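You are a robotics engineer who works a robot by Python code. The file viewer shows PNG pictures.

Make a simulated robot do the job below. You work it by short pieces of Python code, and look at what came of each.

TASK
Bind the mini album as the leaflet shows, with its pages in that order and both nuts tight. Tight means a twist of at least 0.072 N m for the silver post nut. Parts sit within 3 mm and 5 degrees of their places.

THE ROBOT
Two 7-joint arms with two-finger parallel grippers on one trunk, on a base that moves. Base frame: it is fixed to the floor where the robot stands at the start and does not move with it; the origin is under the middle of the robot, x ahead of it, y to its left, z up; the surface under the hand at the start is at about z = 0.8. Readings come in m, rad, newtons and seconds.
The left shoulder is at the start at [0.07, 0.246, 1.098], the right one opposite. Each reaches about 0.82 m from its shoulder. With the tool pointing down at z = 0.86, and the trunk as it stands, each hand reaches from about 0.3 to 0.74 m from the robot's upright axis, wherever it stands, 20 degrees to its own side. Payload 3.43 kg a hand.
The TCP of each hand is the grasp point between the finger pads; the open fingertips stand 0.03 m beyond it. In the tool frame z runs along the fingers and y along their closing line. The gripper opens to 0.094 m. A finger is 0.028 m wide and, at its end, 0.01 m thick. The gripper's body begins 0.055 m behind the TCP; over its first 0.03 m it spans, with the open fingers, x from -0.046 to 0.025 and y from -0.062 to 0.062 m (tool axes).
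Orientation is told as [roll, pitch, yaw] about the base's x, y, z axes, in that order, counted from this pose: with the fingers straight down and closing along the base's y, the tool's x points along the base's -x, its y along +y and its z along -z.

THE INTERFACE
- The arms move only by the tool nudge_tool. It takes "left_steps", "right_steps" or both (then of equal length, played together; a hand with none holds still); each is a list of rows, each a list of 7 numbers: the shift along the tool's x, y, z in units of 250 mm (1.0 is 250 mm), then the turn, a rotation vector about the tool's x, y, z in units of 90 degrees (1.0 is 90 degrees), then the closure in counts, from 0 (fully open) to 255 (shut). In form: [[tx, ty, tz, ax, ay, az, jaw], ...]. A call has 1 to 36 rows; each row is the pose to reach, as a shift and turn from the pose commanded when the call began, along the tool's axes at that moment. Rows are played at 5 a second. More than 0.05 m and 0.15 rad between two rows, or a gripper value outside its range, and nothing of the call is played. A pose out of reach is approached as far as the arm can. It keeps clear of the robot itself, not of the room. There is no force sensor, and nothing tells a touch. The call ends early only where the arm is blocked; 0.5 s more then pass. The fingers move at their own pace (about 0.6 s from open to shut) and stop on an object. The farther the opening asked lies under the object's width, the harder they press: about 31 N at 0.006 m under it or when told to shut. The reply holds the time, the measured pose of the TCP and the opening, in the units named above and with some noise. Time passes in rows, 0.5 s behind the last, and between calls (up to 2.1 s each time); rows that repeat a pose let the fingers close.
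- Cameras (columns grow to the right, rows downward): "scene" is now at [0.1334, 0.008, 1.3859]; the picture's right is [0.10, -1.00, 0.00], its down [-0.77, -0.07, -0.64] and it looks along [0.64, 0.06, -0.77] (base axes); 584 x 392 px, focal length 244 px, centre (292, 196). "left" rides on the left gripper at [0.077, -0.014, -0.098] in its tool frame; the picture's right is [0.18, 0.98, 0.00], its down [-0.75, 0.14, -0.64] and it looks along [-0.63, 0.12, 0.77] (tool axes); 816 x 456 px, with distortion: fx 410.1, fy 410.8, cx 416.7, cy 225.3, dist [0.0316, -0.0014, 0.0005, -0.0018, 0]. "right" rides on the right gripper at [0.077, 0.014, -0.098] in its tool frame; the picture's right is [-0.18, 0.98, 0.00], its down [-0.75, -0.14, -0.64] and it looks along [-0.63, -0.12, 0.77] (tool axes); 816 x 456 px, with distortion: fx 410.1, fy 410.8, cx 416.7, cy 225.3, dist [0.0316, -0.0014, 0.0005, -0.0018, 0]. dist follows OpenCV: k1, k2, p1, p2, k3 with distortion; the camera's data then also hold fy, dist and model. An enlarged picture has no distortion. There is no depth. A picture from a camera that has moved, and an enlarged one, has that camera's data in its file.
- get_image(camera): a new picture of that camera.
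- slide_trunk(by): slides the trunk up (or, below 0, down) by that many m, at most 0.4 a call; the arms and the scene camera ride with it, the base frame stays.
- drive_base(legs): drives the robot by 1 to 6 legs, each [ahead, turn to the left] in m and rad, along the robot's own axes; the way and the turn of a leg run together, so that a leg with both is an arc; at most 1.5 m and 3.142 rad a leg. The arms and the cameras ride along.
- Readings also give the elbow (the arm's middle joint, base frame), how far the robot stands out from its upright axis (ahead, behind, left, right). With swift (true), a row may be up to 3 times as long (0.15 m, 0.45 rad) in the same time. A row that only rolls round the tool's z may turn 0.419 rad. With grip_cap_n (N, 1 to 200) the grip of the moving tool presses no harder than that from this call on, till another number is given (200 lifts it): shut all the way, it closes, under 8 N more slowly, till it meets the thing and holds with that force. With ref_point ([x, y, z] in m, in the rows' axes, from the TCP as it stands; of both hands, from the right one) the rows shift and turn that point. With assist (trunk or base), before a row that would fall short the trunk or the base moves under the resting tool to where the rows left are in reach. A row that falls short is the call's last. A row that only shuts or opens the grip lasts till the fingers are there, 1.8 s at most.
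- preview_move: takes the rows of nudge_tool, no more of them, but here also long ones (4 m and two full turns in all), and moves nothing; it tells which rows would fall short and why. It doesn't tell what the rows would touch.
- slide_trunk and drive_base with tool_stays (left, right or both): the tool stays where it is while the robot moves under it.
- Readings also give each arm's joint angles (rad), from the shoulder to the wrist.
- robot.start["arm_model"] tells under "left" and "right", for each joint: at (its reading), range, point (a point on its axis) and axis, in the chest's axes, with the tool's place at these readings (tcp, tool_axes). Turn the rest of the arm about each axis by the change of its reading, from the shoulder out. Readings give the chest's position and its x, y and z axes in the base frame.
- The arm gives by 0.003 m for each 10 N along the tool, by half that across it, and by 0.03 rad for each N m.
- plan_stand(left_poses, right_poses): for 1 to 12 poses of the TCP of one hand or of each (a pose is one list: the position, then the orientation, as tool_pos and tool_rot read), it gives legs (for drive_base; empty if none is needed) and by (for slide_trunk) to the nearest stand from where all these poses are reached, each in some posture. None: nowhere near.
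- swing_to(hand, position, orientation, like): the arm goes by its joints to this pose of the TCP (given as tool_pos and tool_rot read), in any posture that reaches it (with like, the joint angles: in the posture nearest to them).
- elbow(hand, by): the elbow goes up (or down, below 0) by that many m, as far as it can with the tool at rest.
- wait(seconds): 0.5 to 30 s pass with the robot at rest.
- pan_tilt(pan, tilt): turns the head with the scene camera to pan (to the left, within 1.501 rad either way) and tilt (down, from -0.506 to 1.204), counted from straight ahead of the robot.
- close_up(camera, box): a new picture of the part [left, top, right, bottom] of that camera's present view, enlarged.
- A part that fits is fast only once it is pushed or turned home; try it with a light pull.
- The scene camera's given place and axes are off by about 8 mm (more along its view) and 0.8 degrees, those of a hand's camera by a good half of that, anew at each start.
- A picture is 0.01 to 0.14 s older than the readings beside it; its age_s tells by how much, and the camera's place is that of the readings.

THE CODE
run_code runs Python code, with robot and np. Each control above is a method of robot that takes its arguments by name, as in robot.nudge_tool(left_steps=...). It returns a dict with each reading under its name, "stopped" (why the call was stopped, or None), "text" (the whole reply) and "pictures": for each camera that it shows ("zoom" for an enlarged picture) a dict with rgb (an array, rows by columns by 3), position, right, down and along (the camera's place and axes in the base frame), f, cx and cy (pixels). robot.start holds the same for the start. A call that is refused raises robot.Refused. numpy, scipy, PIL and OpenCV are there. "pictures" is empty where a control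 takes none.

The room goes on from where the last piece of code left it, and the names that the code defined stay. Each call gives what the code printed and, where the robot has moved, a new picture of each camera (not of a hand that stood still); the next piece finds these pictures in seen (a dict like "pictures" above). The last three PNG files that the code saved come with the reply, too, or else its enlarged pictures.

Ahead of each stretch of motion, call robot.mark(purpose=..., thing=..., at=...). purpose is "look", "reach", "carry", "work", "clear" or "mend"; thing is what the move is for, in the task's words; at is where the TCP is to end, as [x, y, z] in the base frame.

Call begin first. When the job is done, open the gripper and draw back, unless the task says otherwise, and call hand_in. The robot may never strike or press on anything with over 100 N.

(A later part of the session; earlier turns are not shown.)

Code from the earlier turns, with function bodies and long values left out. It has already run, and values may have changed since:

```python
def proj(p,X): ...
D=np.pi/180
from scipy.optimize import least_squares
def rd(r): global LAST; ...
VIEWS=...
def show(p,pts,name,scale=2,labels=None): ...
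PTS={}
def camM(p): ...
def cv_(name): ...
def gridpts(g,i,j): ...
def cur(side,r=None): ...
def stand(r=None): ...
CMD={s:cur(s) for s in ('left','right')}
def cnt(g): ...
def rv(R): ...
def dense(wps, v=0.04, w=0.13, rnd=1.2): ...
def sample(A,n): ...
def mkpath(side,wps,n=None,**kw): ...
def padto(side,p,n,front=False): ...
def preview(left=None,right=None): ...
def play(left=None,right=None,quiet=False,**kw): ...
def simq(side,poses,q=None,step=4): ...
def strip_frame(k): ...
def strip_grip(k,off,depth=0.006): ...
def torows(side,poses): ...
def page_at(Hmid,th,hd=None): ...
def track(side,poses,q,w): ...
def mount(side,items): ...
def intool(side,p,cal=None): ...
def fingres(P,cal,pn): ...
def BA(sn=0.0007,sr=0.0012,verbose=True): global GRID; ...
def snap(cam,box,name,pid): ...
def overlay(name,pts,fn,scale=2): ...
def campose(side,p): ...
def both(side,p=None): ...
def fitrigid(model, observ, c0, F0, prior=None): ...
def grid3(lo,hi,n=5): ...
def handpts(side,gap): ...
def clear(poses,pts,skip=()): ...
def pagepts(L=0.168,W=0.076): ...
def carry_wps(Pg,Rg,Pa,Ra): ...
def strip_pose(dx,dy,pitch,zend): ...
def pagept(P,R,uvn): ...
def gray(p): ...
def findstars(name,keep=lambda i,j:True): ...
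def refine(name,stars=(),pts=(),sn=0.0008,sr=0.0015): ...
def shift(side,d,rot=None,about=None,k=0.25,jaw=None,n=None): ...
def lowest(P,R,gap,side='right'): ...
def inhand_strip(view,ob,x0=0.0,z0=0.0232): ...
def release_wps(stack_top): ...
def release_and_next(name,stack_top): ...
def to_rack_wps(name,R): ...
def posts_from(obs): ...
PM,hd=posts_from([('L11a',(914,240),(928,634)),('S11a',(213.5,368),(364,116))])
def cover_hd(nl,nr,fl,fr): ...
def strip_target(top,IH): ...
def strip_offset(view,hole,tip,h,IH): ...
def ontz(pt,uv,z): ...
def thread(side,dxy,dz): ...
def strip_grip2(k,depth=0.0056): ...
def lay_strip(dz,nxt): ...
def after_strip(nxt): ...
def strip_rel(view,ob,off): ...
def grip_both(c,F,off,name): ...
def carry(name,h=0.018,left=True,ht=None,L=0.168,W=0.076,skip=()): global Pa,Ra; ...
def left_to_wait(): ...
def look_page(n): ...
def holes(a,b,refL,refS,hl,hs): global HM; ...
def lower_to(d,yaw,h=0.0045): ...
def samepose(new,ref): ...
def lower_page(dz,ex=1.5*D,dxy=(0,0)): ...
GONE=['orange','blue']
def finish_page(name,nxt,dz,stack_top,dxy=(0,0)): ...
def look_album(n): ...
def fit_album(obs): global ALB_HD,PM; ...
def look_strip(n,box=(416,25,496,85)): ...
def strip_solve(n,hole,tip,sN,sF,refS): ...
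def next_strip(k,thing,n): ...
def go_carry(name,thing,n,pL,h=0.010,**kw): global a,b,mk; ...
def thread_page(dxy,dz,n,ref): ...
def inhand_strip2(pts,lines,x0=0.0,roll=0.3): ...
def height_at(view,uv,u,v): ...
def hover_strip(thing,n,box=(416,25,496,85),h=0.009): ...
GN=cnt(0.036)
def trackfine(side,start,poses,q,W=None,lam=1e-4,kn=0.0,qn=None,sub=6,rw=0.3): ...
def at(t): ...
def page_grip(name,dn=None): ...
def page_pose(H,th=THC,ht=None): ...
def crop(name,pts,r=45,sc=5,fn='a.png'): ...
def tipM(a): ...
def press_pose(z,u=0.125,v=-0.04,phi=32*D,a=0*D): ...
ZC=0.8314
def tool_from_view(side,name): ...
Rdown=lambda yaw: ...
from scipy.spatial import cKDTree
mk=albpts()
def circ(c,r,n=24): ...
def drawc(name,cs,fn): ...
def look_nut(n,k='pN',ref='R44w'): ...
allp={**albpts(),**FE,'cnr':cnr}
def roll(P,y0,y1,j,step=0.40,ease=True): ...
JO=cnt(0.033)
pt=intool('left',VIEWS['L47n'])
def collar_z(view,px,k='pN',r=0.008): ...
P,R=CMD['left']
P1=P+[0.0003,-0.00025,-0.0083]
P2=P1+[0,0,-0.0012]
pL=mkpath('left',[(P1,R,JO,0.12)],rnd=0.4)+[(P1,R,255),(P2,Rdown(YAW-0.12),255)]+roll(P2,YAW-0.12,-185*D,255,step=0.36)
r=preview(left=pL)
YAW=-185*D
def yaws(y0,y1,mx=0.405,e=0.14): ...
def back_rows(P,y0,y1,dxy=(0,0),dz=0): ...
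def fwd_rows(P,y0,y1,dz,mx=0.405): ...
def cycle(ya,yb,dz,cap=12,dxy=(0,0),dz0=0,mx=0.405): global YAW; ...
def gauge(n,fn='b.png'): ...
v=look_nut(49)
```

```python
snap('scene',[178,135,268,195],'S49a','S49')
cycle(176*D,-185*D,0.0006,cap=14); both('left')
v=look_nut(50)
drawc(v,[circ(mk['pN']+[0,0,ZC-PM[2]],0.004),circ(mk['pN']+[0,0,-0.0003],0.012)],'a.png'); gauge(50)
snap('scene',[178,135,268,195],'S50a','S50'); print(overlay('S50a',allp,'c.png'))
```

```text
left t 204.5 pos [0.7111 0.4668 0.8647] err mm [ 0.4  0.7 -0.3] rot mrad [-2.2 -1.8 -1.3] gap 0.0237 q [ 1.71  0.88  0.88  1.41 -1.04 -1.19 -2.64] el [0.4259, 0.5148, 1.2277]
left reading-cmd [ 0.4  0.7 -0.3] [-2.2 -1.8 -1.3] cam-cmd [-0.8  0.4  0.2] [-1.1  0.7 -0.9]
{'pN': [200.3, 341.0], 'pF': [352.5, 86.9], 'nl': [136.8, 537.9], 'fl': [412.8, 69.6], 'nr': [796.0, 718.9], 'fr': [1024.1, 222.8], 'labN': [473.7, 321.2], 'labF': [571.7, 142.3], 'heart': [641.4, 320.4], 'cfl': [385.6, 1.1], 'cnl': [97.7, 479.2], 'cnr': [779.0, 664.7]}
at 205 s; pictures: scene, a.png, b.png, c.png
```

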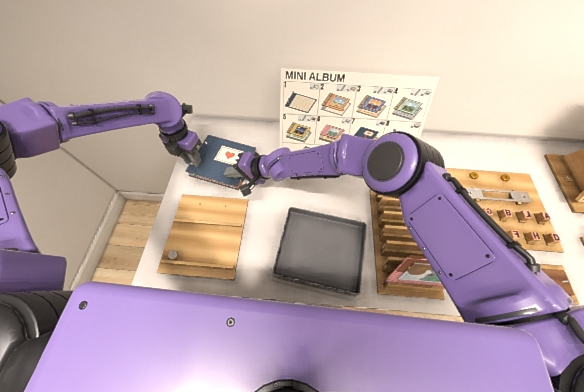

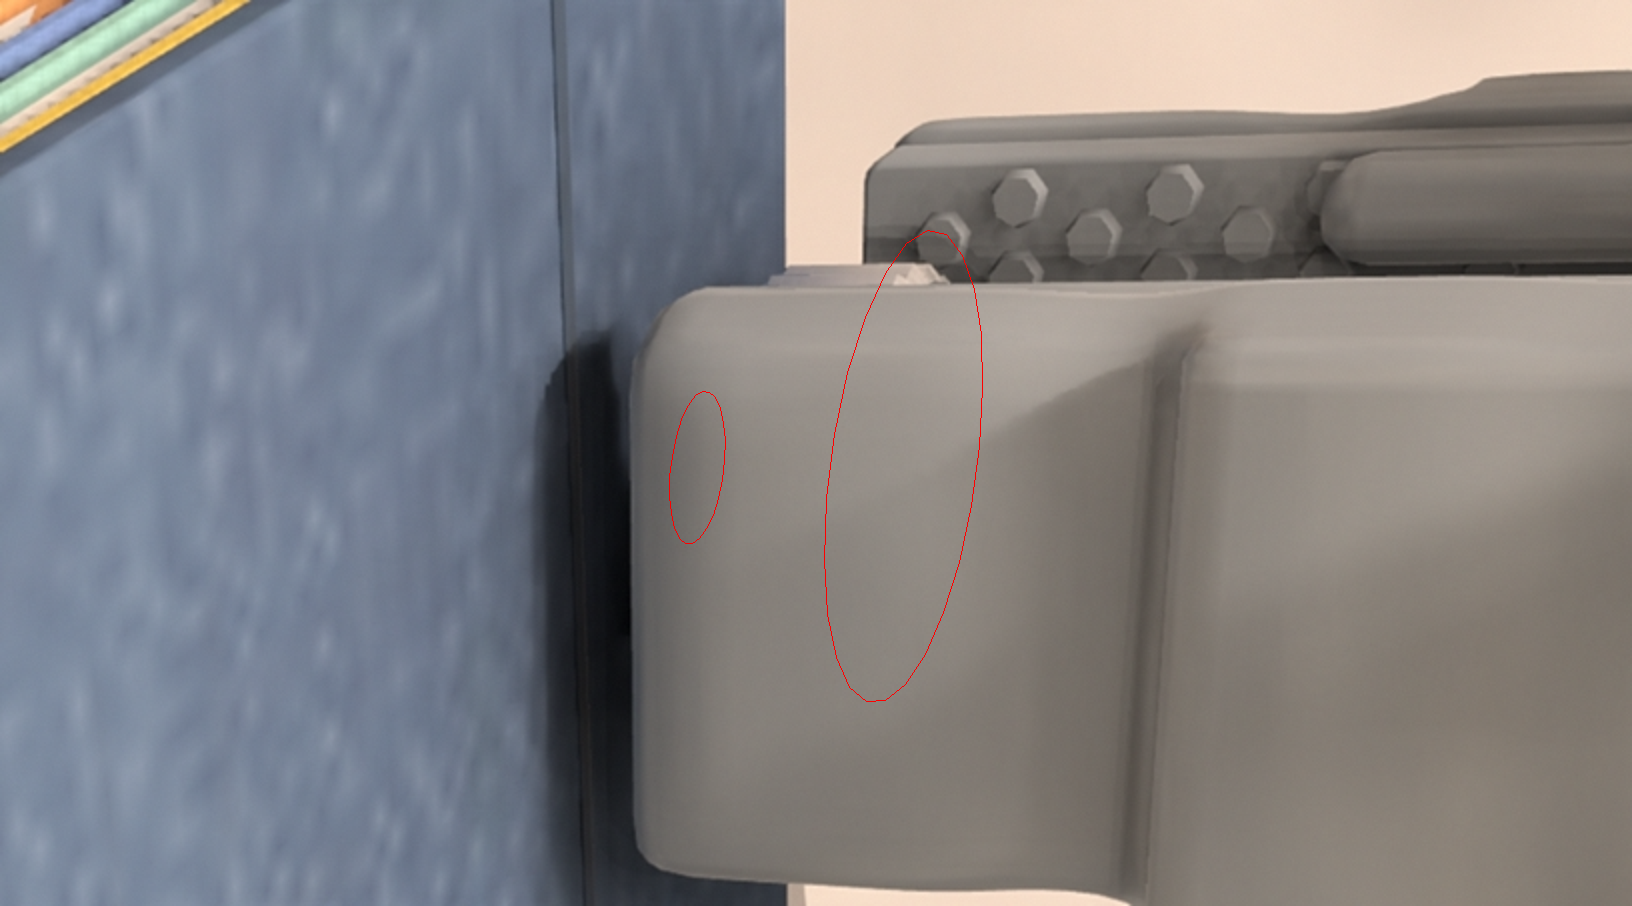

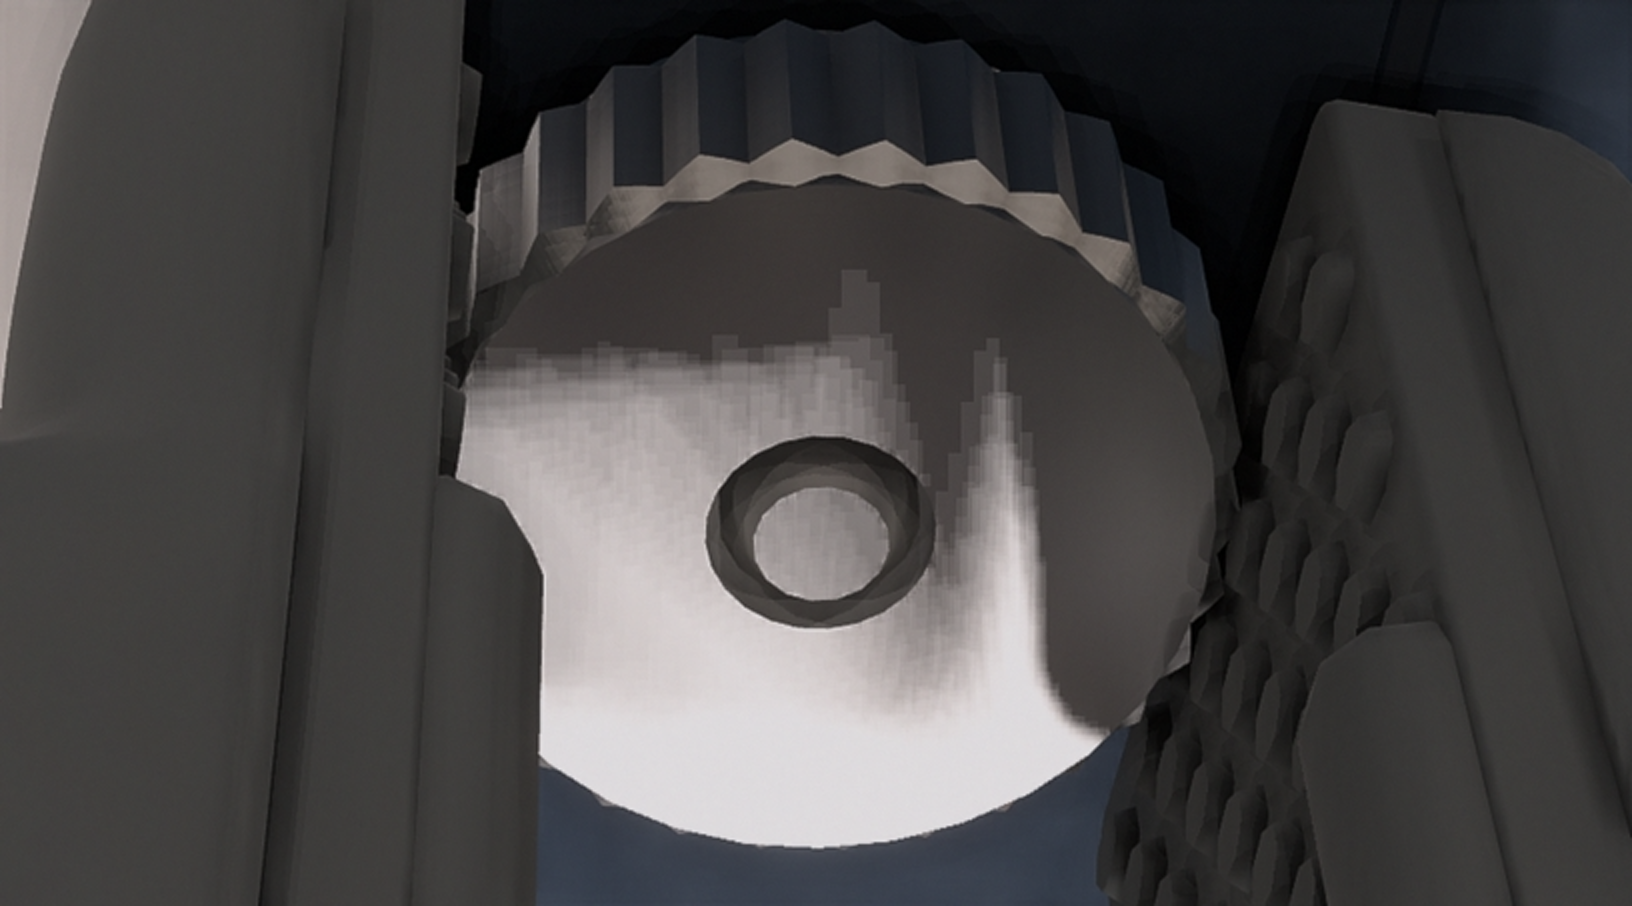

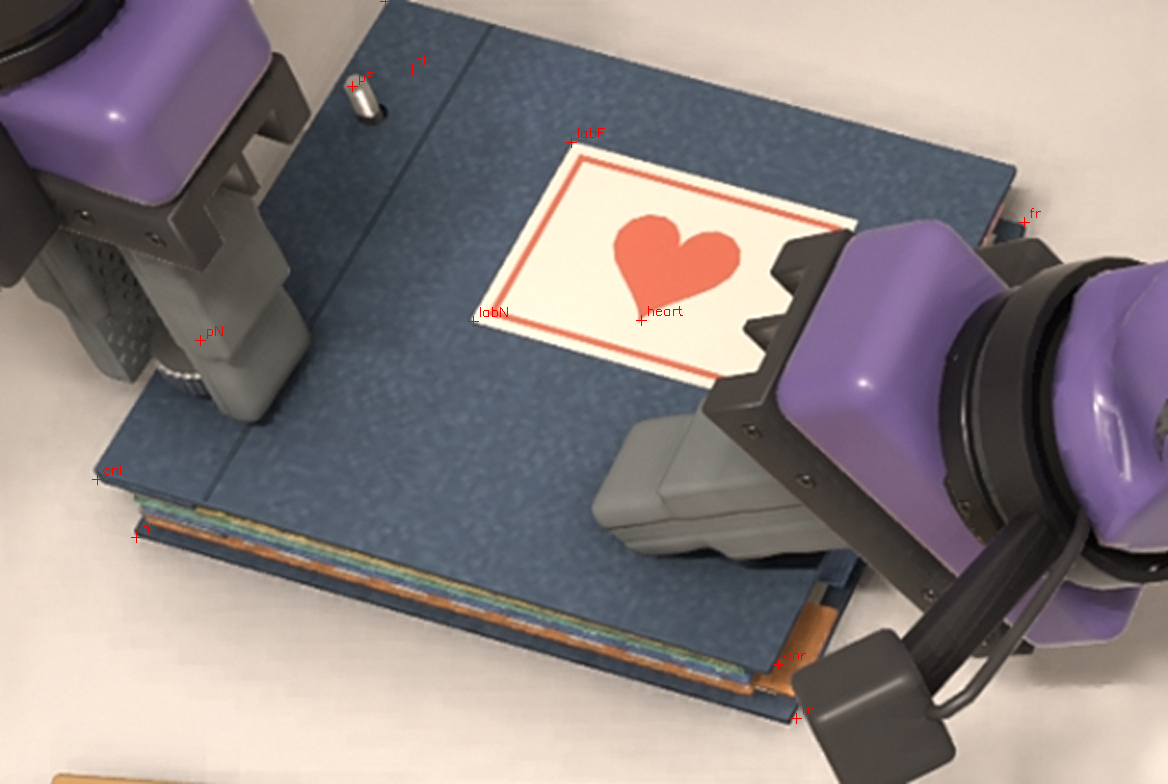

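```python
P,R=CMD['left']
play(left=back_rows(P,YAW,68*D)); YAW=68*D; both('left')
snap('right',[500,25,565,90],'R51n','R51'); samepose('R51n','R44w'); show(VIEWS['R51n'],np.zeros((0,2)),'a.png',2,[]); gauge(51)
```

```text
left t 208.2 pos [0.7112 0.4664 0.8645] err mm [ 0.5  0.3 -0.5] rot mrad [ 1.5 -7.1  3.2] gap 0.0326 q [ 2.02  0.39  0.08  1.42 -0.23 -0.72  1.23] el [0.4945, 0.4208, 1.309]
left reading-cmd [ 0.5  0.3 -0.5] [ 1.5 -7.1  3.2] cam-cmd [ 1.6 -0.9  0.2] [ 1.6 -5.5  2.3]
at 208 s; pictures: scene, left, a.png, b.png
```

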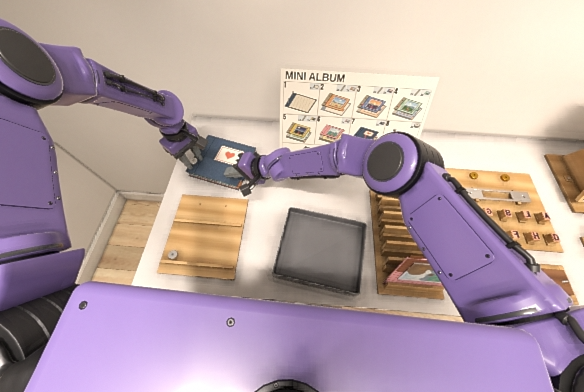

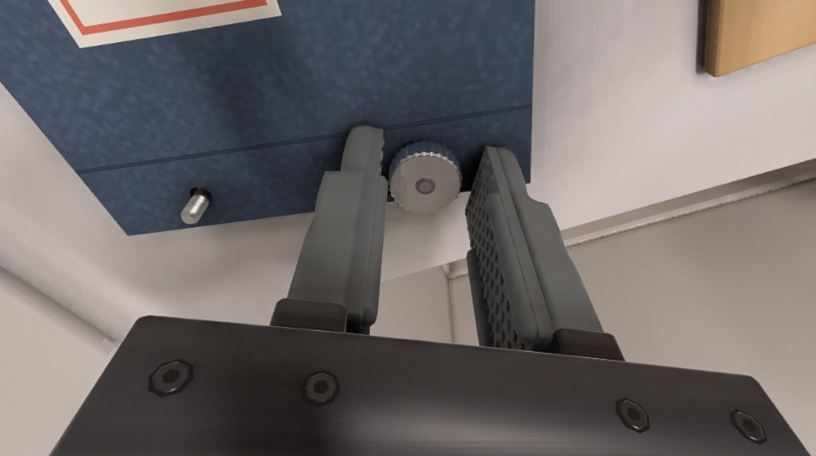

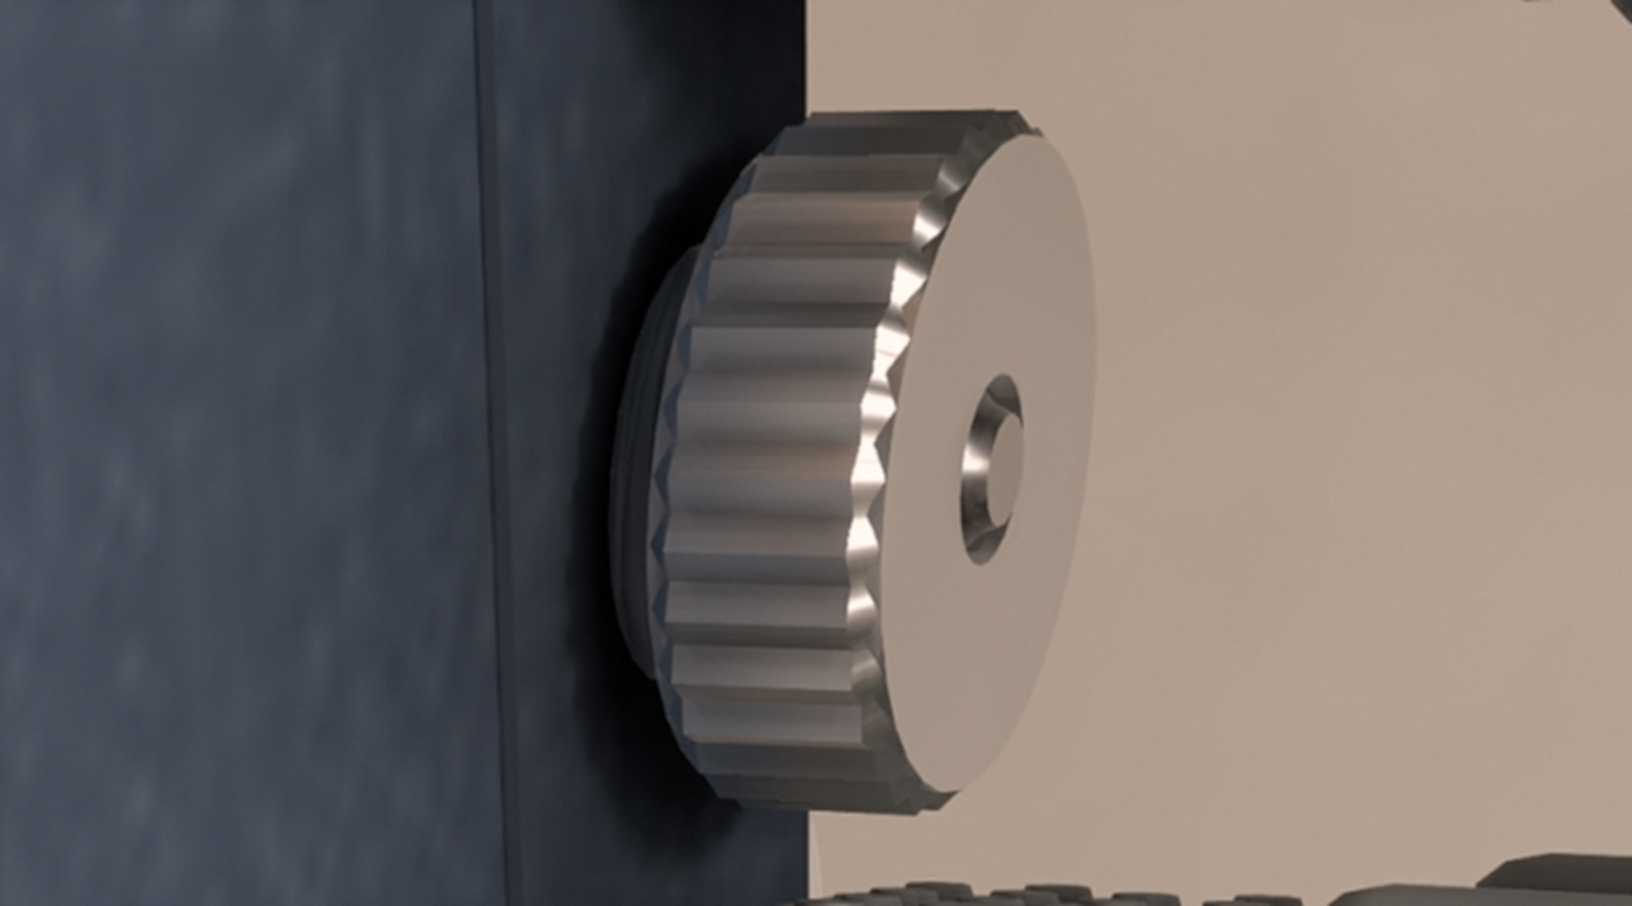

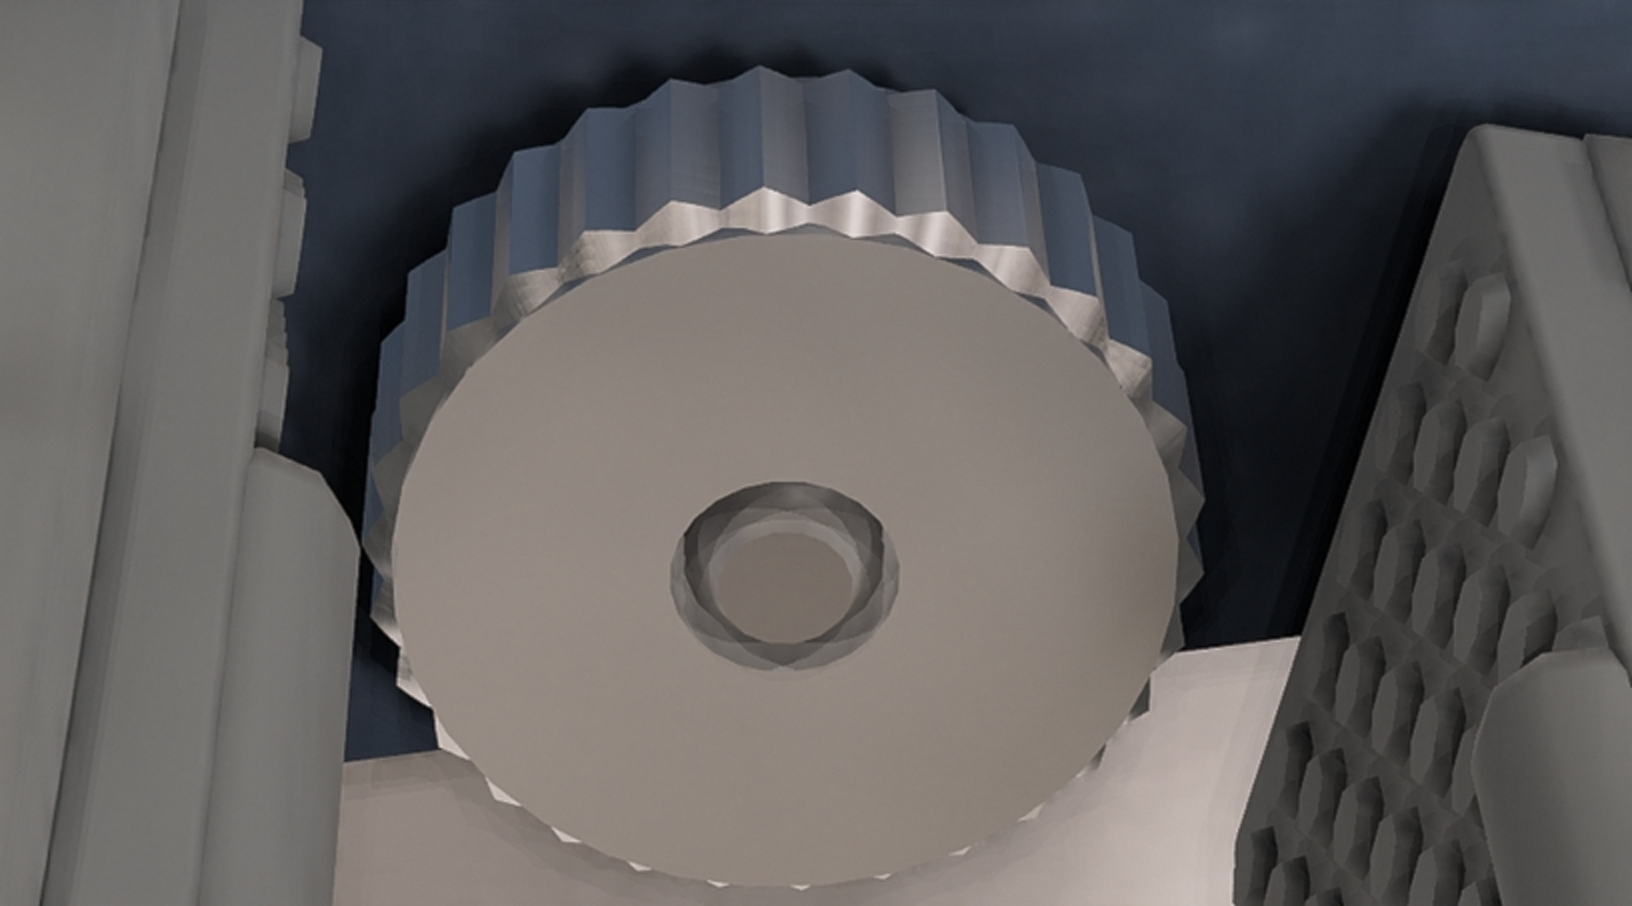

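```python
P,R=CMD['left']
f=fwd_rows(P,YAW,-112*D,0.0002,mx=0.3)
robot.mark(purpose='work',thing='silver post nut',at=[float(x) for x in f[-1][0]])
play(left=f,grip_cap_n=14); YAW=-112*D; both('left'); both('right')
snap('right',[500,25,565,90],'R52n','R52'); samepose('R52n','R44w'); show(VIEWS['R52n'],np.zeros((0,2)),'a.png',2,[]); gauge(52)
snap('scene',[178,135,268,195],'S52a','S52'); print(overlay('S52a',allp,'c.png'))
```

```text
left t 212.9 pos [0.711  0.4669 0.8647] err mm [ 0.3  0.8 -0.1] rot mrad [-2.2 -0.2  4.8] gap 0.0243 q [ 1.8   0.82  0.71  1.41 -0.95 -1.09 -1.42] el [0.4386, 0.5045, 1.2473]
left reading-cmd [ 0.3  0.8 -0.1] [-2.2 -0.2  4.8] cam-cmd [-1.   0.1  0.6] [-1.6 -0.4  3.8]
right reading-cmd [-1.5  0.3  0.2] [2.2 0.9 1.9] cam-cmd [-0.6  1.2  2. ] [2.9 0.1 1.2]
{'pN': [204.7, 349.4], 'pF': [356.1, 95.7], 'nl': [141.3, 545.4], 'fl': [416.0, 77.8], 'nr': [798.3, 726.0], 'fr': [1025.4, 230.8], 'labN': [477.0, 329.5], 'labF': [574.6, 150.8], 'heart': [644.2, 328.7], 'cfl': [389.0, 9.8], 'cnl': [102.5, 487.2], 'cnr': [781.4, 672.2]}
at 213 s; pictures: scene, left, a.png, b.png, c.png
```

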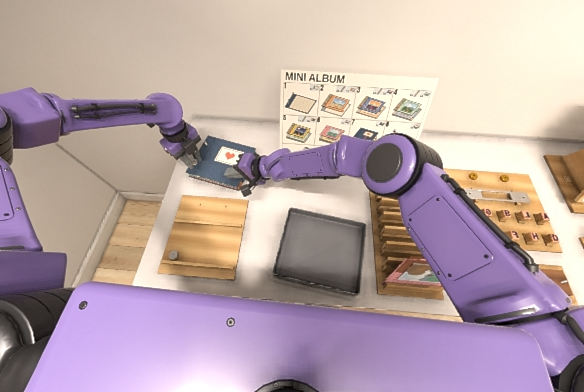

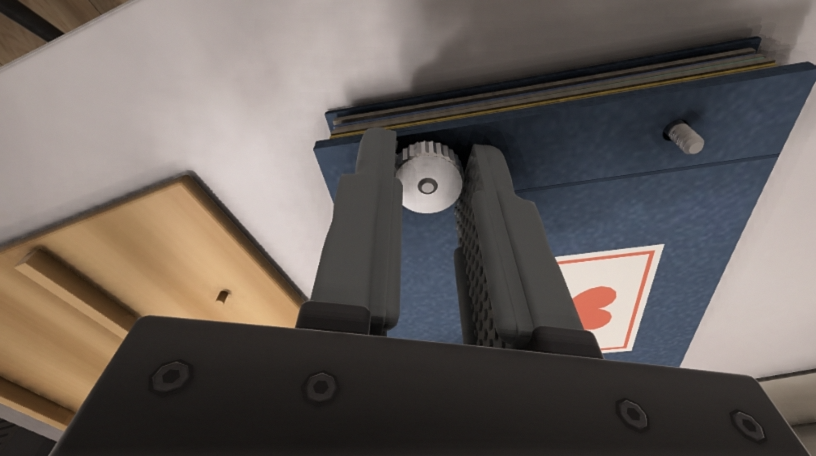

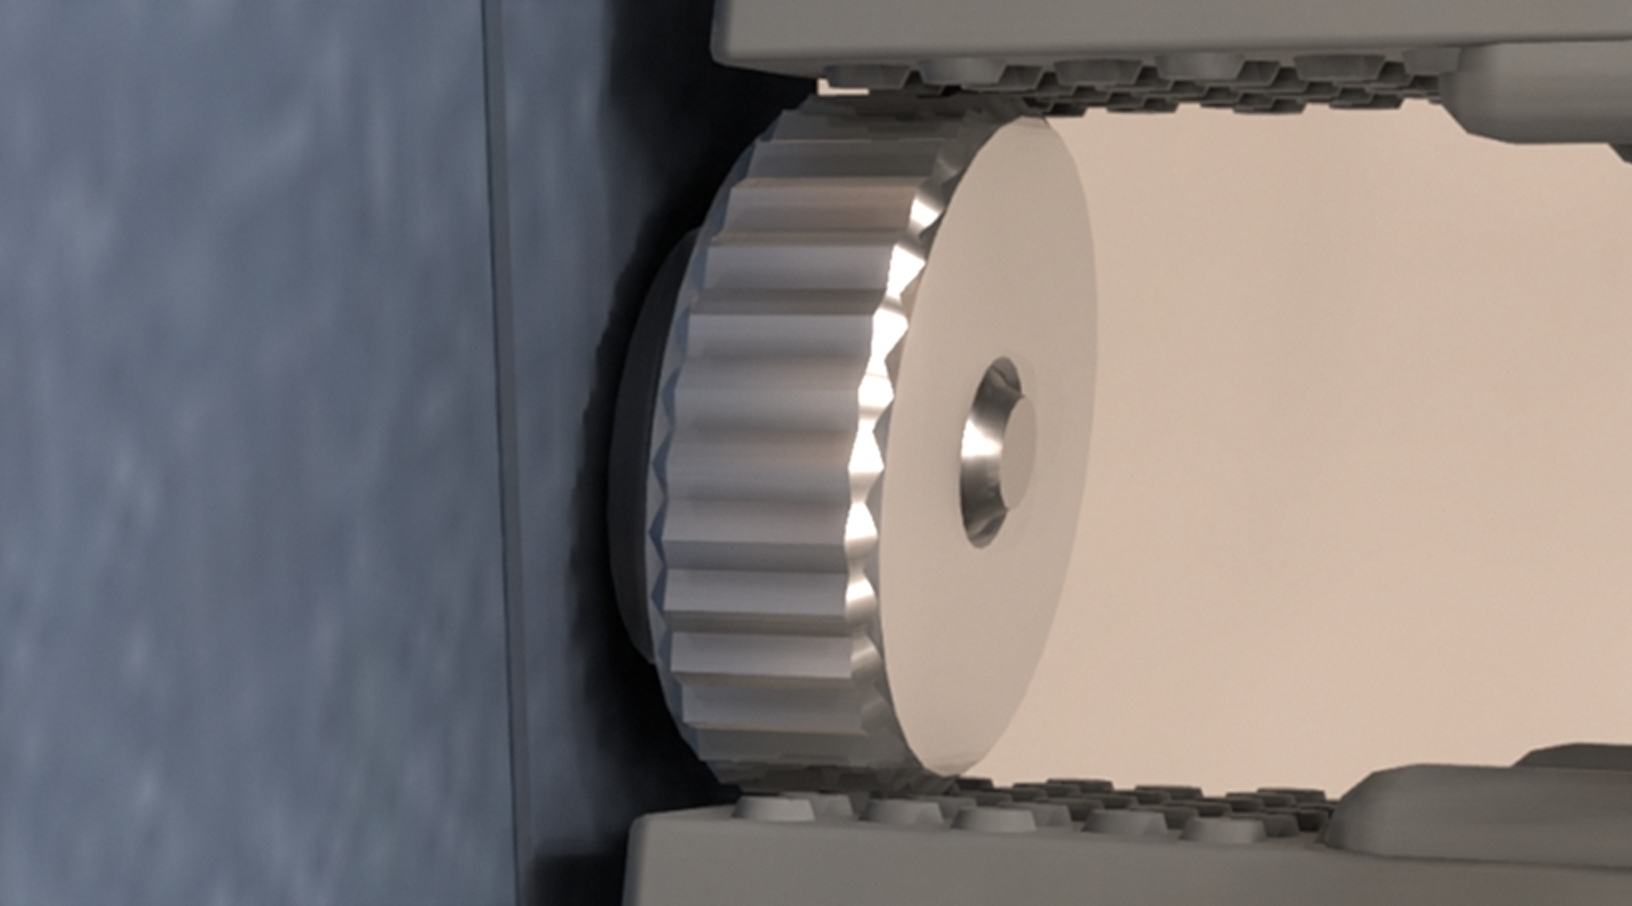

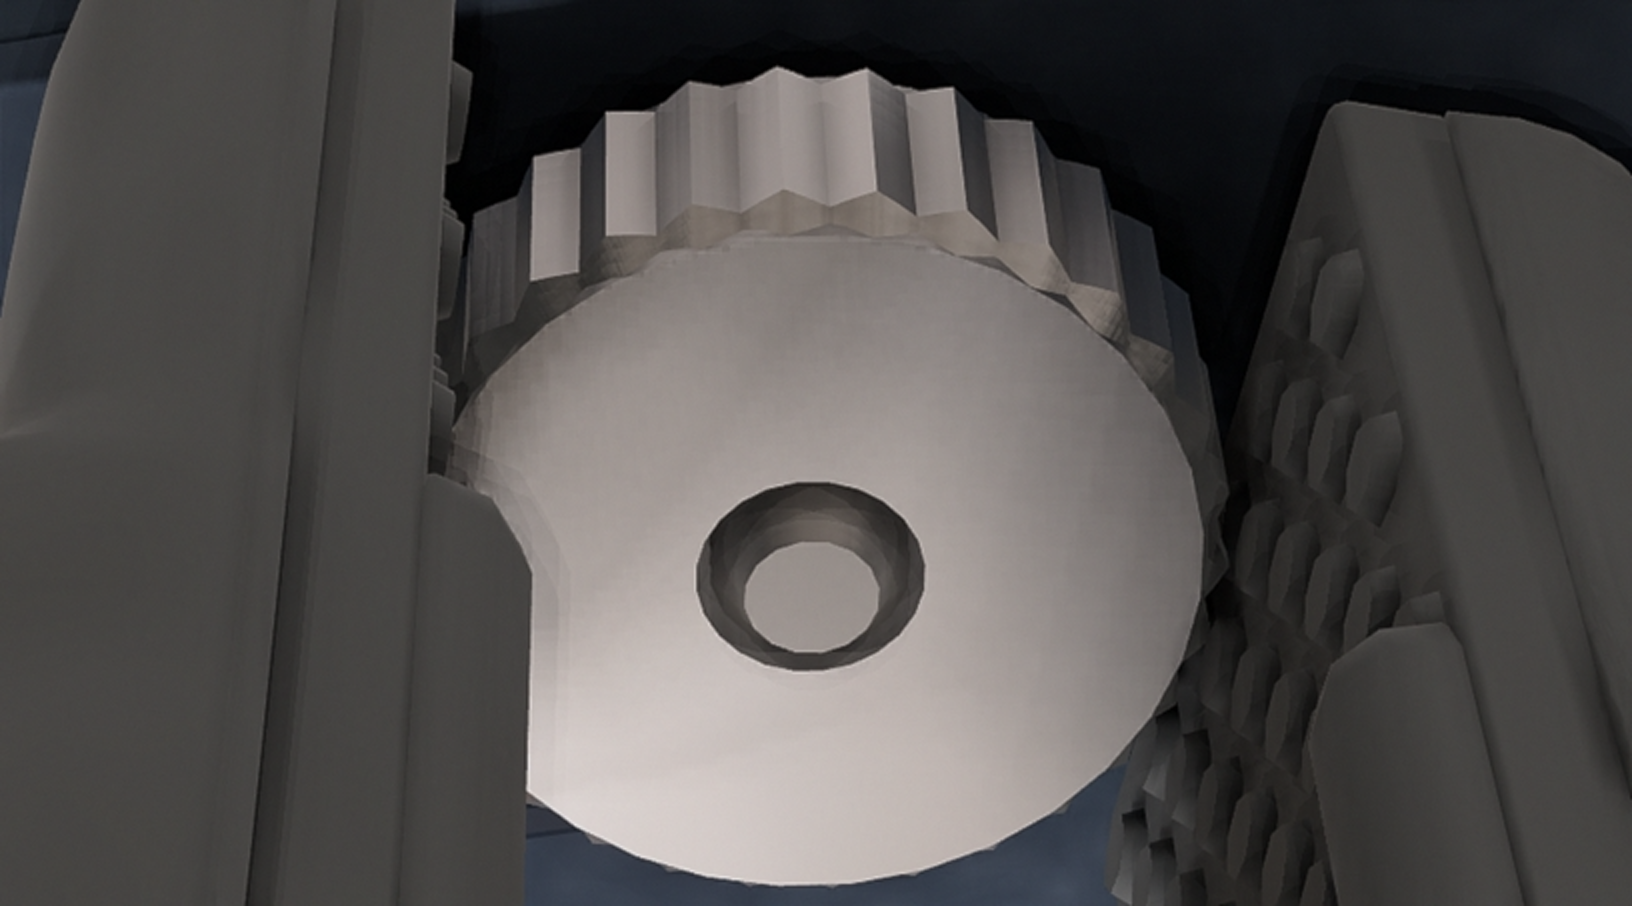

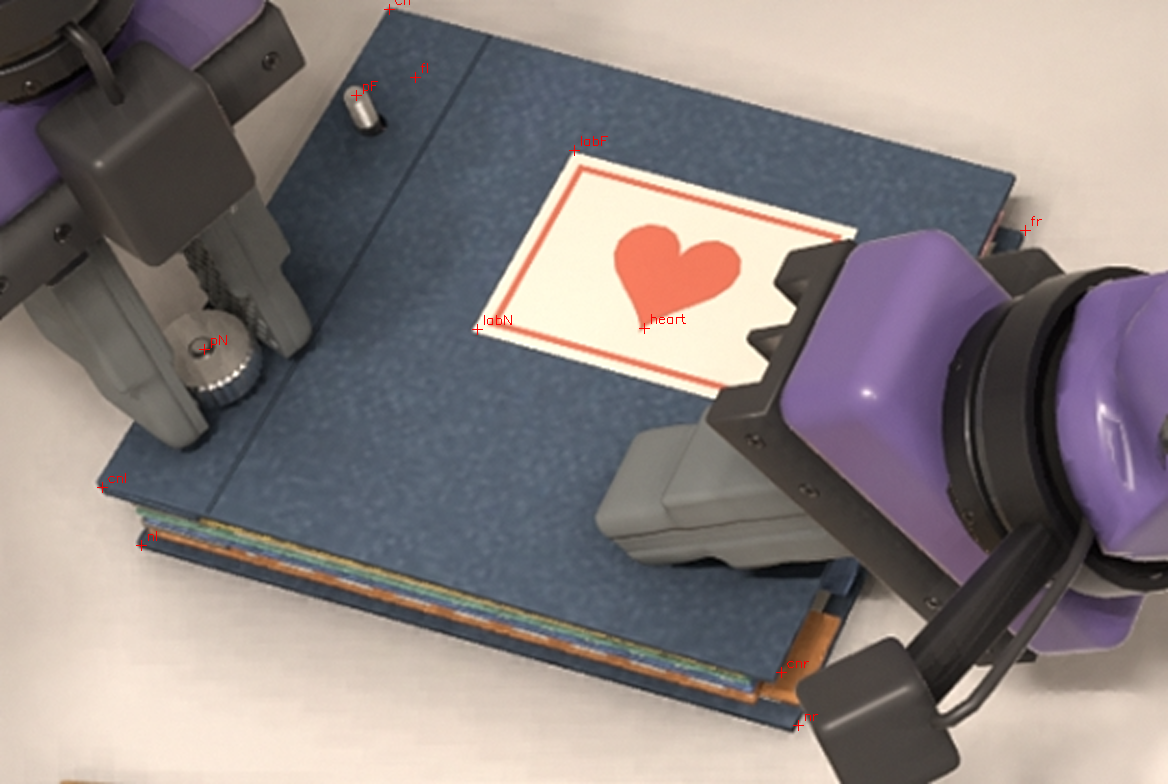

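```python
P,R=CMD['left']; P1=P+[0,0,-0.0008]
f=[(P1,Rdown(y),255) for y in yaws(YAW,-196*D,0.25)]
r=preview(left=f); assert 'every row' in r['text']
play(left=f); YAW=-196*D; both('left')
snap('right',[500,25,565,90],'R53n','R53'); samepose('R53n','R44w'); show(VIEWS['R53n'],np.zeros((0,2)),'a.png',2,[]); gauge(53)
```

```text
preview 7 rows: every row is in reach
left t 214.9 pos [0.7111 0.4664 0.8647] err mm [0.4 0.3 0.7] rot mrad [ 1.1 -3.4  2.7] gap 0.0237 q [ 1.7   0.89  0.89  1.41 -1.04 -1.19 -2.82] el [0.4252, 0.5161, 1.2246]
left reading-cmd [0.4 0.3 0.7] [ 1.1 -3.4  2.7] cam-cmd [ 1.2 -0.   1.5] [ 0.5 -2.   2.7]
at 215 s; pictures: scene, left, a.png, b.png
```

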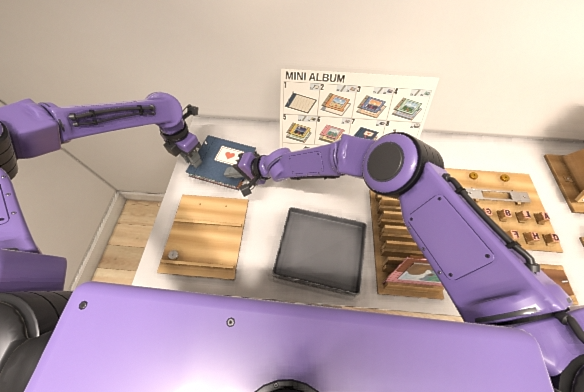

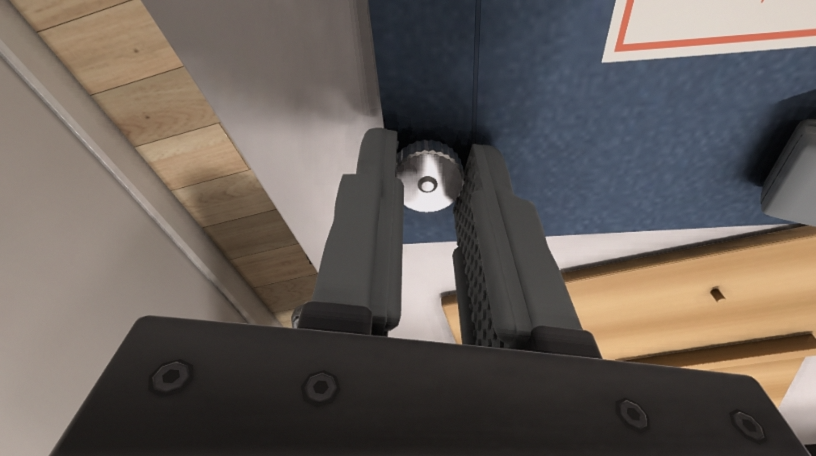

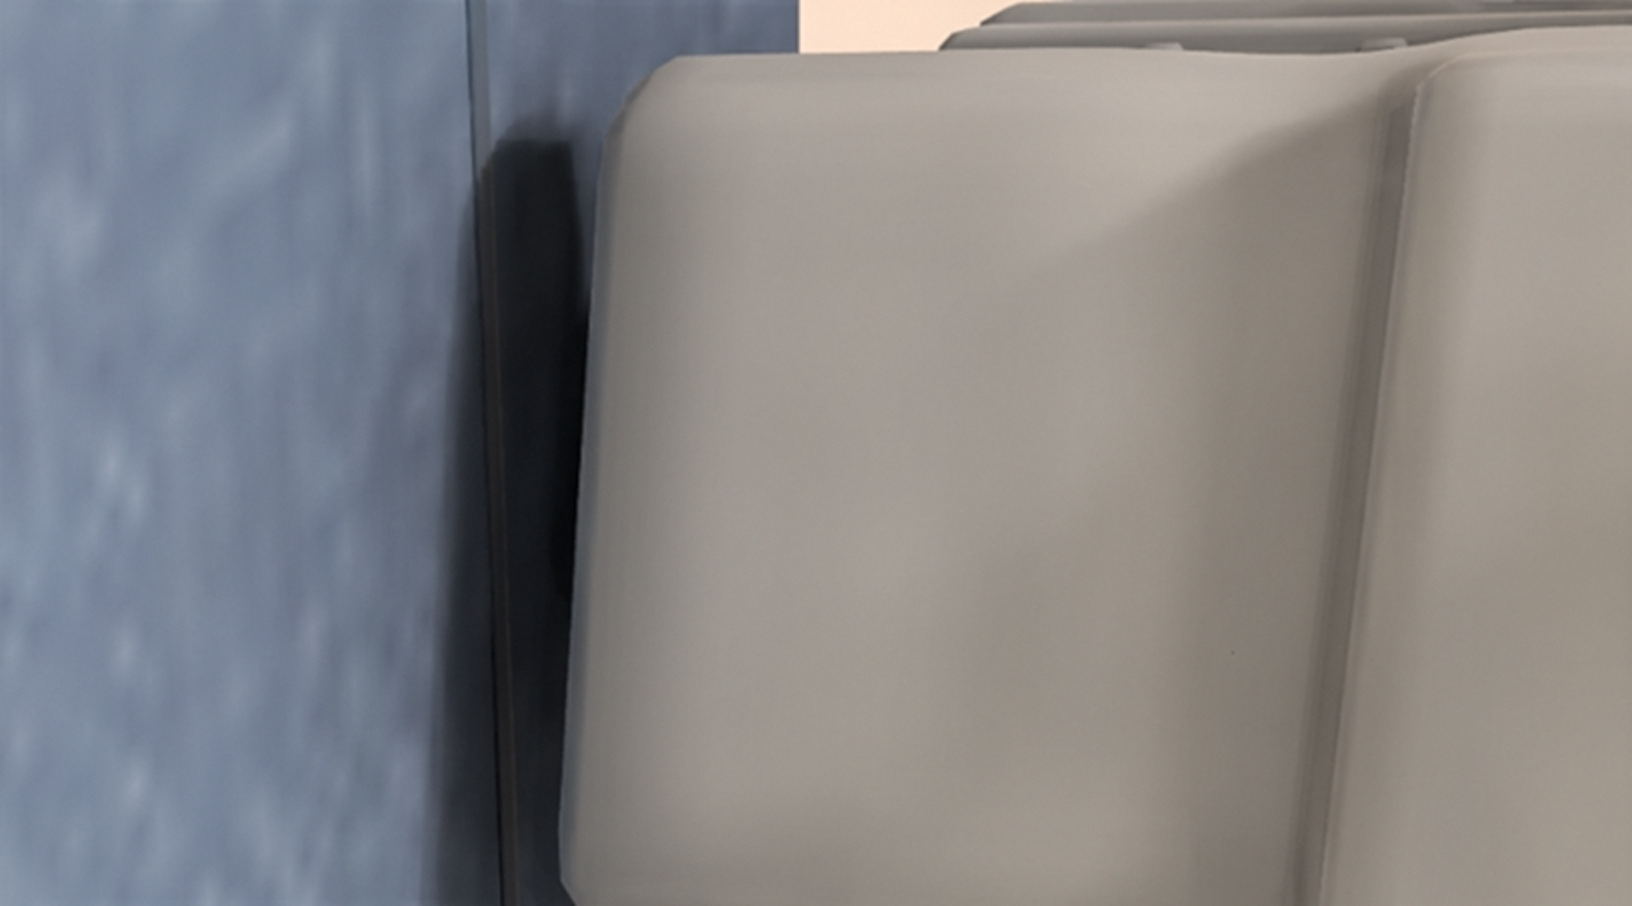

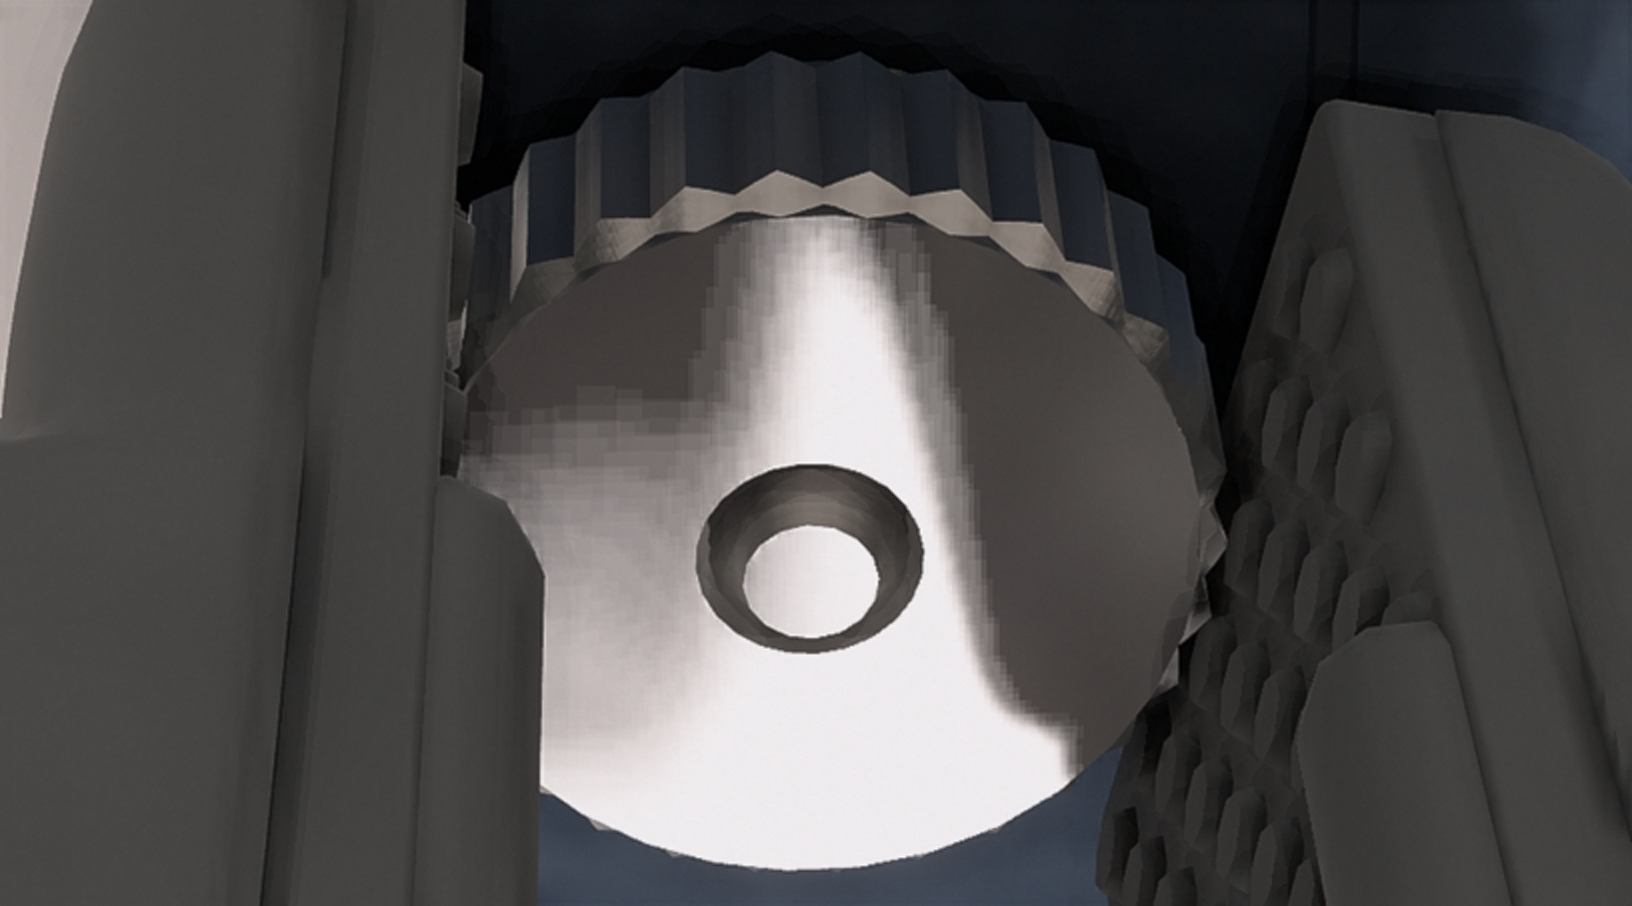

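```python
from scipy.ndimage import map_coordinates,gaussian_filter
def edge_circle(name,c,r,z=0.0225,band=0.00035):
    # fits a circle of radius r (in the tool plane z) to the strongest nearby edge; returns centre in tool plane
    pt=intool('left',VIEWS[name]); g=gaussian_filter(VIEWS[name]['rgb'].astype(float).mean(2),0.7); C=ontz(pt,c,z)
    for it in range(3):
        an=np.linspace(0,2*np.pi,90,endpoint=False); rr=np.linspace(r-band,r+band,57); pts=[];w=[]
        for a in an:
            d=np.array([np.cos(a),np.sin(a),0]); uv=proj(pt,C+rr[:,None]*d); s=np.abs(np.gradient(map_coordinates(g,[uv[:,1],uv[:,0]],order=3))); i=s[2:-2].argmax()+2
            pts.append(C+rr[i]*d); w.append(s[i])
        pts=np.array(pts); w=np.minimum(np.array(w)/np.median(w),1)
        s=least_squares(lambda x:w*(np.linalg.norm(pts[:,:2]*1e3-x[:2],axis=1)-x[2]),[C[0]*1e3,C[1]*1e3,r*1e3],loss='cauchy',f_scale=0.03); C=np.r_[s.x[:2]/1e3,z]; r=s.x[2]/1e3; band=0.0002
    return C,r
def tipheight(name,ch,ct,z=0.0225):
    H,rh=edge_circle(name,ch,0.0034,z); T,rt=edge_circle(name,ct,0.002,z); o=np.array(intool('left',VIEWS[name])['position'])
    k=(H[0]-T[0])/(o[0]-T[0])*(z-o[2]); print(name,'hole',np.round(H[:2]*1e3,2),round(rh*1e3,3),'tip r',round(rt*1e3,3),'tip above nut top mm',round(k*1e3,3)); return k
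for n,ch,ct in [('L47n',(817,443),(815,417)),('L48n',(799,561),(798,543)),('L49n',(816,550.5),(816,543)),('L50n',(821,532.5),(821,544.5)),('L51n',(785,576),(785,588)),('L52n',(811,576.5),(811,597)),('L53n',(810,559),(811,581.5))]:
    tipheight(n,ch,ct,0.030 if n=='L47n' else 0.0215)
```

```text
L47n hole [0.52 1.02] 3.385 tip r 1.952 tip above nut top mm -2.442
L48n hole [-0.66  0.1 ] 3.41 tip r 1.991 tip above nut top mm -1.487
L49n hole [ 0.89 -0.08] 3.381 tip r 1.982 tip above nut top mm -0.462
L50n hole [ 1.55 -0.08] 3.377 tip r 1.997 tip above nut top mm 0.547
L51n hole [-0.17 -0.82] 3.387 tip r 1.998 tip above nut top mm 0.55
L52n hole [-0.03 -0.07] 3.374 tip r 2.002 tip above nut top mm 1.035
L53n hole [ 0.58 -0.21] 3.359 tip r 2.001 tip above nut top mm 1.152
at 215 s; pictures: none, as the robot has not moved
```

```python
P,R=CMD['left']; Y2=10.6*D; N2=np.array(PTS['nut2']); print(N2)
def ypath(wps,j0,v=0.04,w=0.14,rnd=1.0):
    # wps: (P,yaw,jaw[,k]) with unwrapped yaw; start from present command
    W=[(CMD['left'][0],YAW,j0)]+list(wps); rows=[]
    for a,b in zip(W[:-1],W[1:]):
        k=b[3] if len(b)>3 else 1.0; T=max(np.linalg.norm(np.array(b[0])-a[0])/(v*k),abs(b[1]-a[1])/w,0.05); n=max(1,int(round(T*20)))
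        for i in range(n): s=i/n; rows.append(np.r_[a[0],a[1],a[2]]*(1-s)+np.r_[b[0],b[1],b[2]]*s)
    rows.append(np.r_[W[-1][0],W[-1][1],W[-1][2]]); M=np.array(rows); h=int(rnd*20)
    M=np.r_[np.repeat(M[:1],2*h,0),M,np.repeat(M[-1:],2*h,0)]; kk=np.hanning(2*h+1); kk/=kk.sum(); M=np.stack([np.convolve(M[:,i],kk,'valid') for i in range(5)],1)
    n=int(np.ceil((len(M)-1)/20)); idx=np.linspace(0,len(M)-1,n+1)[1:]
    return [(np.array([np.interp(i,np.arange(len(M)),M[:,c]) for c in range(3)]),Rdown(np.interp(i,np.arange(len(M)),M[:,3])),float(np.interp(i,np.arange(len(M)),M[:,4]))) for i in idx]
Ph2=np.array([N2[0]+0.004,N2[1]+0.001,N2[2]+0.0225+0.028])
pL=ypath([(P+[0,0,0.028],YAW+20*D,GN,0.4),(np.array([0.56,0.435,0.905]),-85*D,GN),(Ph2,Y2,GN)],JO)
print(len(pL),clear(pL,handpts('left',0.036),tuple(GONE)))
Xr=CMD['right'][0]+handpts('right',0)@CMD['right'][1].T; T=cKDTree(Xr); print(min(T.query(p+handpts('left',0.036)@r_.T)[0].min() for p,r_,j in pL))
r=preview(left=pL)
tf=trackfine('left',CMD['left'],pL,LAST['left_joint angles'])
for t_ in tf[::4]+tf[-1:]: print(np.round(t_[0],2),np.round(t_[1],3))
```

```text
[0.4245 0.3962 0.821 ]
28 {'table': (0.035, 0), 'board': (0.01, 27)}
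0.07757727268437974
preview 28 rows: every row is in reach
[ 1.7   0.88  0.89  1.4  -1.04 -1.19 -2.81] [0.426 0.514 1.227]
[ 1.85  0.94  0.79  1.55 -1.03 -1.21 -2.22] [0.407 0.524 1.251]
[ 2.02  1.07  0.64  1.79 -1.14 -1.18 -1.56] [0.368 0.542 1.265]
[ 2.19  1.22  0.48  2.01 -1.26 -1.22 -0.91] [0.321 0.556 1.263]
[ 2.34  1.43  0.34  2.18 -1.39 -1.35 -0.26] [0.267 0.565 1.234]
[ 2.33  1.74  0.35  2.32 -1.52 -1.58  0.35] [0.204 0.556 1.172]
[ 2.18  1.97  0.44  2.43 -1.64 -1.68  0.89] [0.148 0.531 1.139]
[ 2.11  2.08  0.46  2.48 -1.71 -1.7   1.14] [0.122 0.515 1.131]
at 215 s; pictures: scene
```

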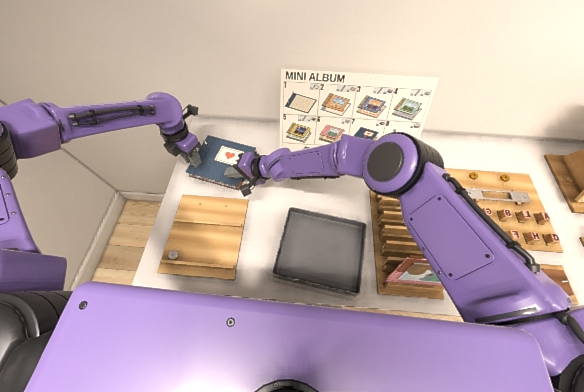

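```python
snap('left',[0,0,816,456],'L54pre','L54')
P,R=CMD['left']
robot.mark(purpose='clear',thing='silver post nut',at=[float(x) for x in P+[0,0,0.028]])
play(left=[(P,R,JO)],quiet=True)
snap('left',[0,0,816,456],'L54post','L54')
robot.mark(purpose='reach',thing='second silver post nut',at=[float(x) for x in Ph2])
play(left=pL); YAW=Y2; both('left')
snap('left',[300,30,560,260],'L55a','L55'); snap('scene',[150,235,200,275],'S55a','S55')
print(overlay('L55a',{'n2':N2},'a.png')); print(overlay('S55a',{'n2':N2},'b.png'))
snap('right',[500,25,565,90],'R55n','R55'); show(VIEWS['R55n'],np.zeros((0,2)),'c.png',1,[])
```

```text
left t 222.1 pos [0.4281 0.3972 0.8721] err mm [-0.4 -0.   0.6] rot mrad [-3.  -0.5 -6. ] gap 0.036 q [ 2.06  2.06  0.5   2.49 -1.71 -1.67  1.13] el [0.1231, 0.516, 1.1361]
left reading-cmd [-0.4 -0.   0.6] [-3.  -0.5 -6. ] cam-cmd [-0.  -0.5  1.4] [-2.3 -1.5 -4.4]
{'n2': [808.8, 402.5]}
{'n2': [541.6, 375.0]}
at 222 s; pictures: scene, left, a.png, b.png, c.png
```

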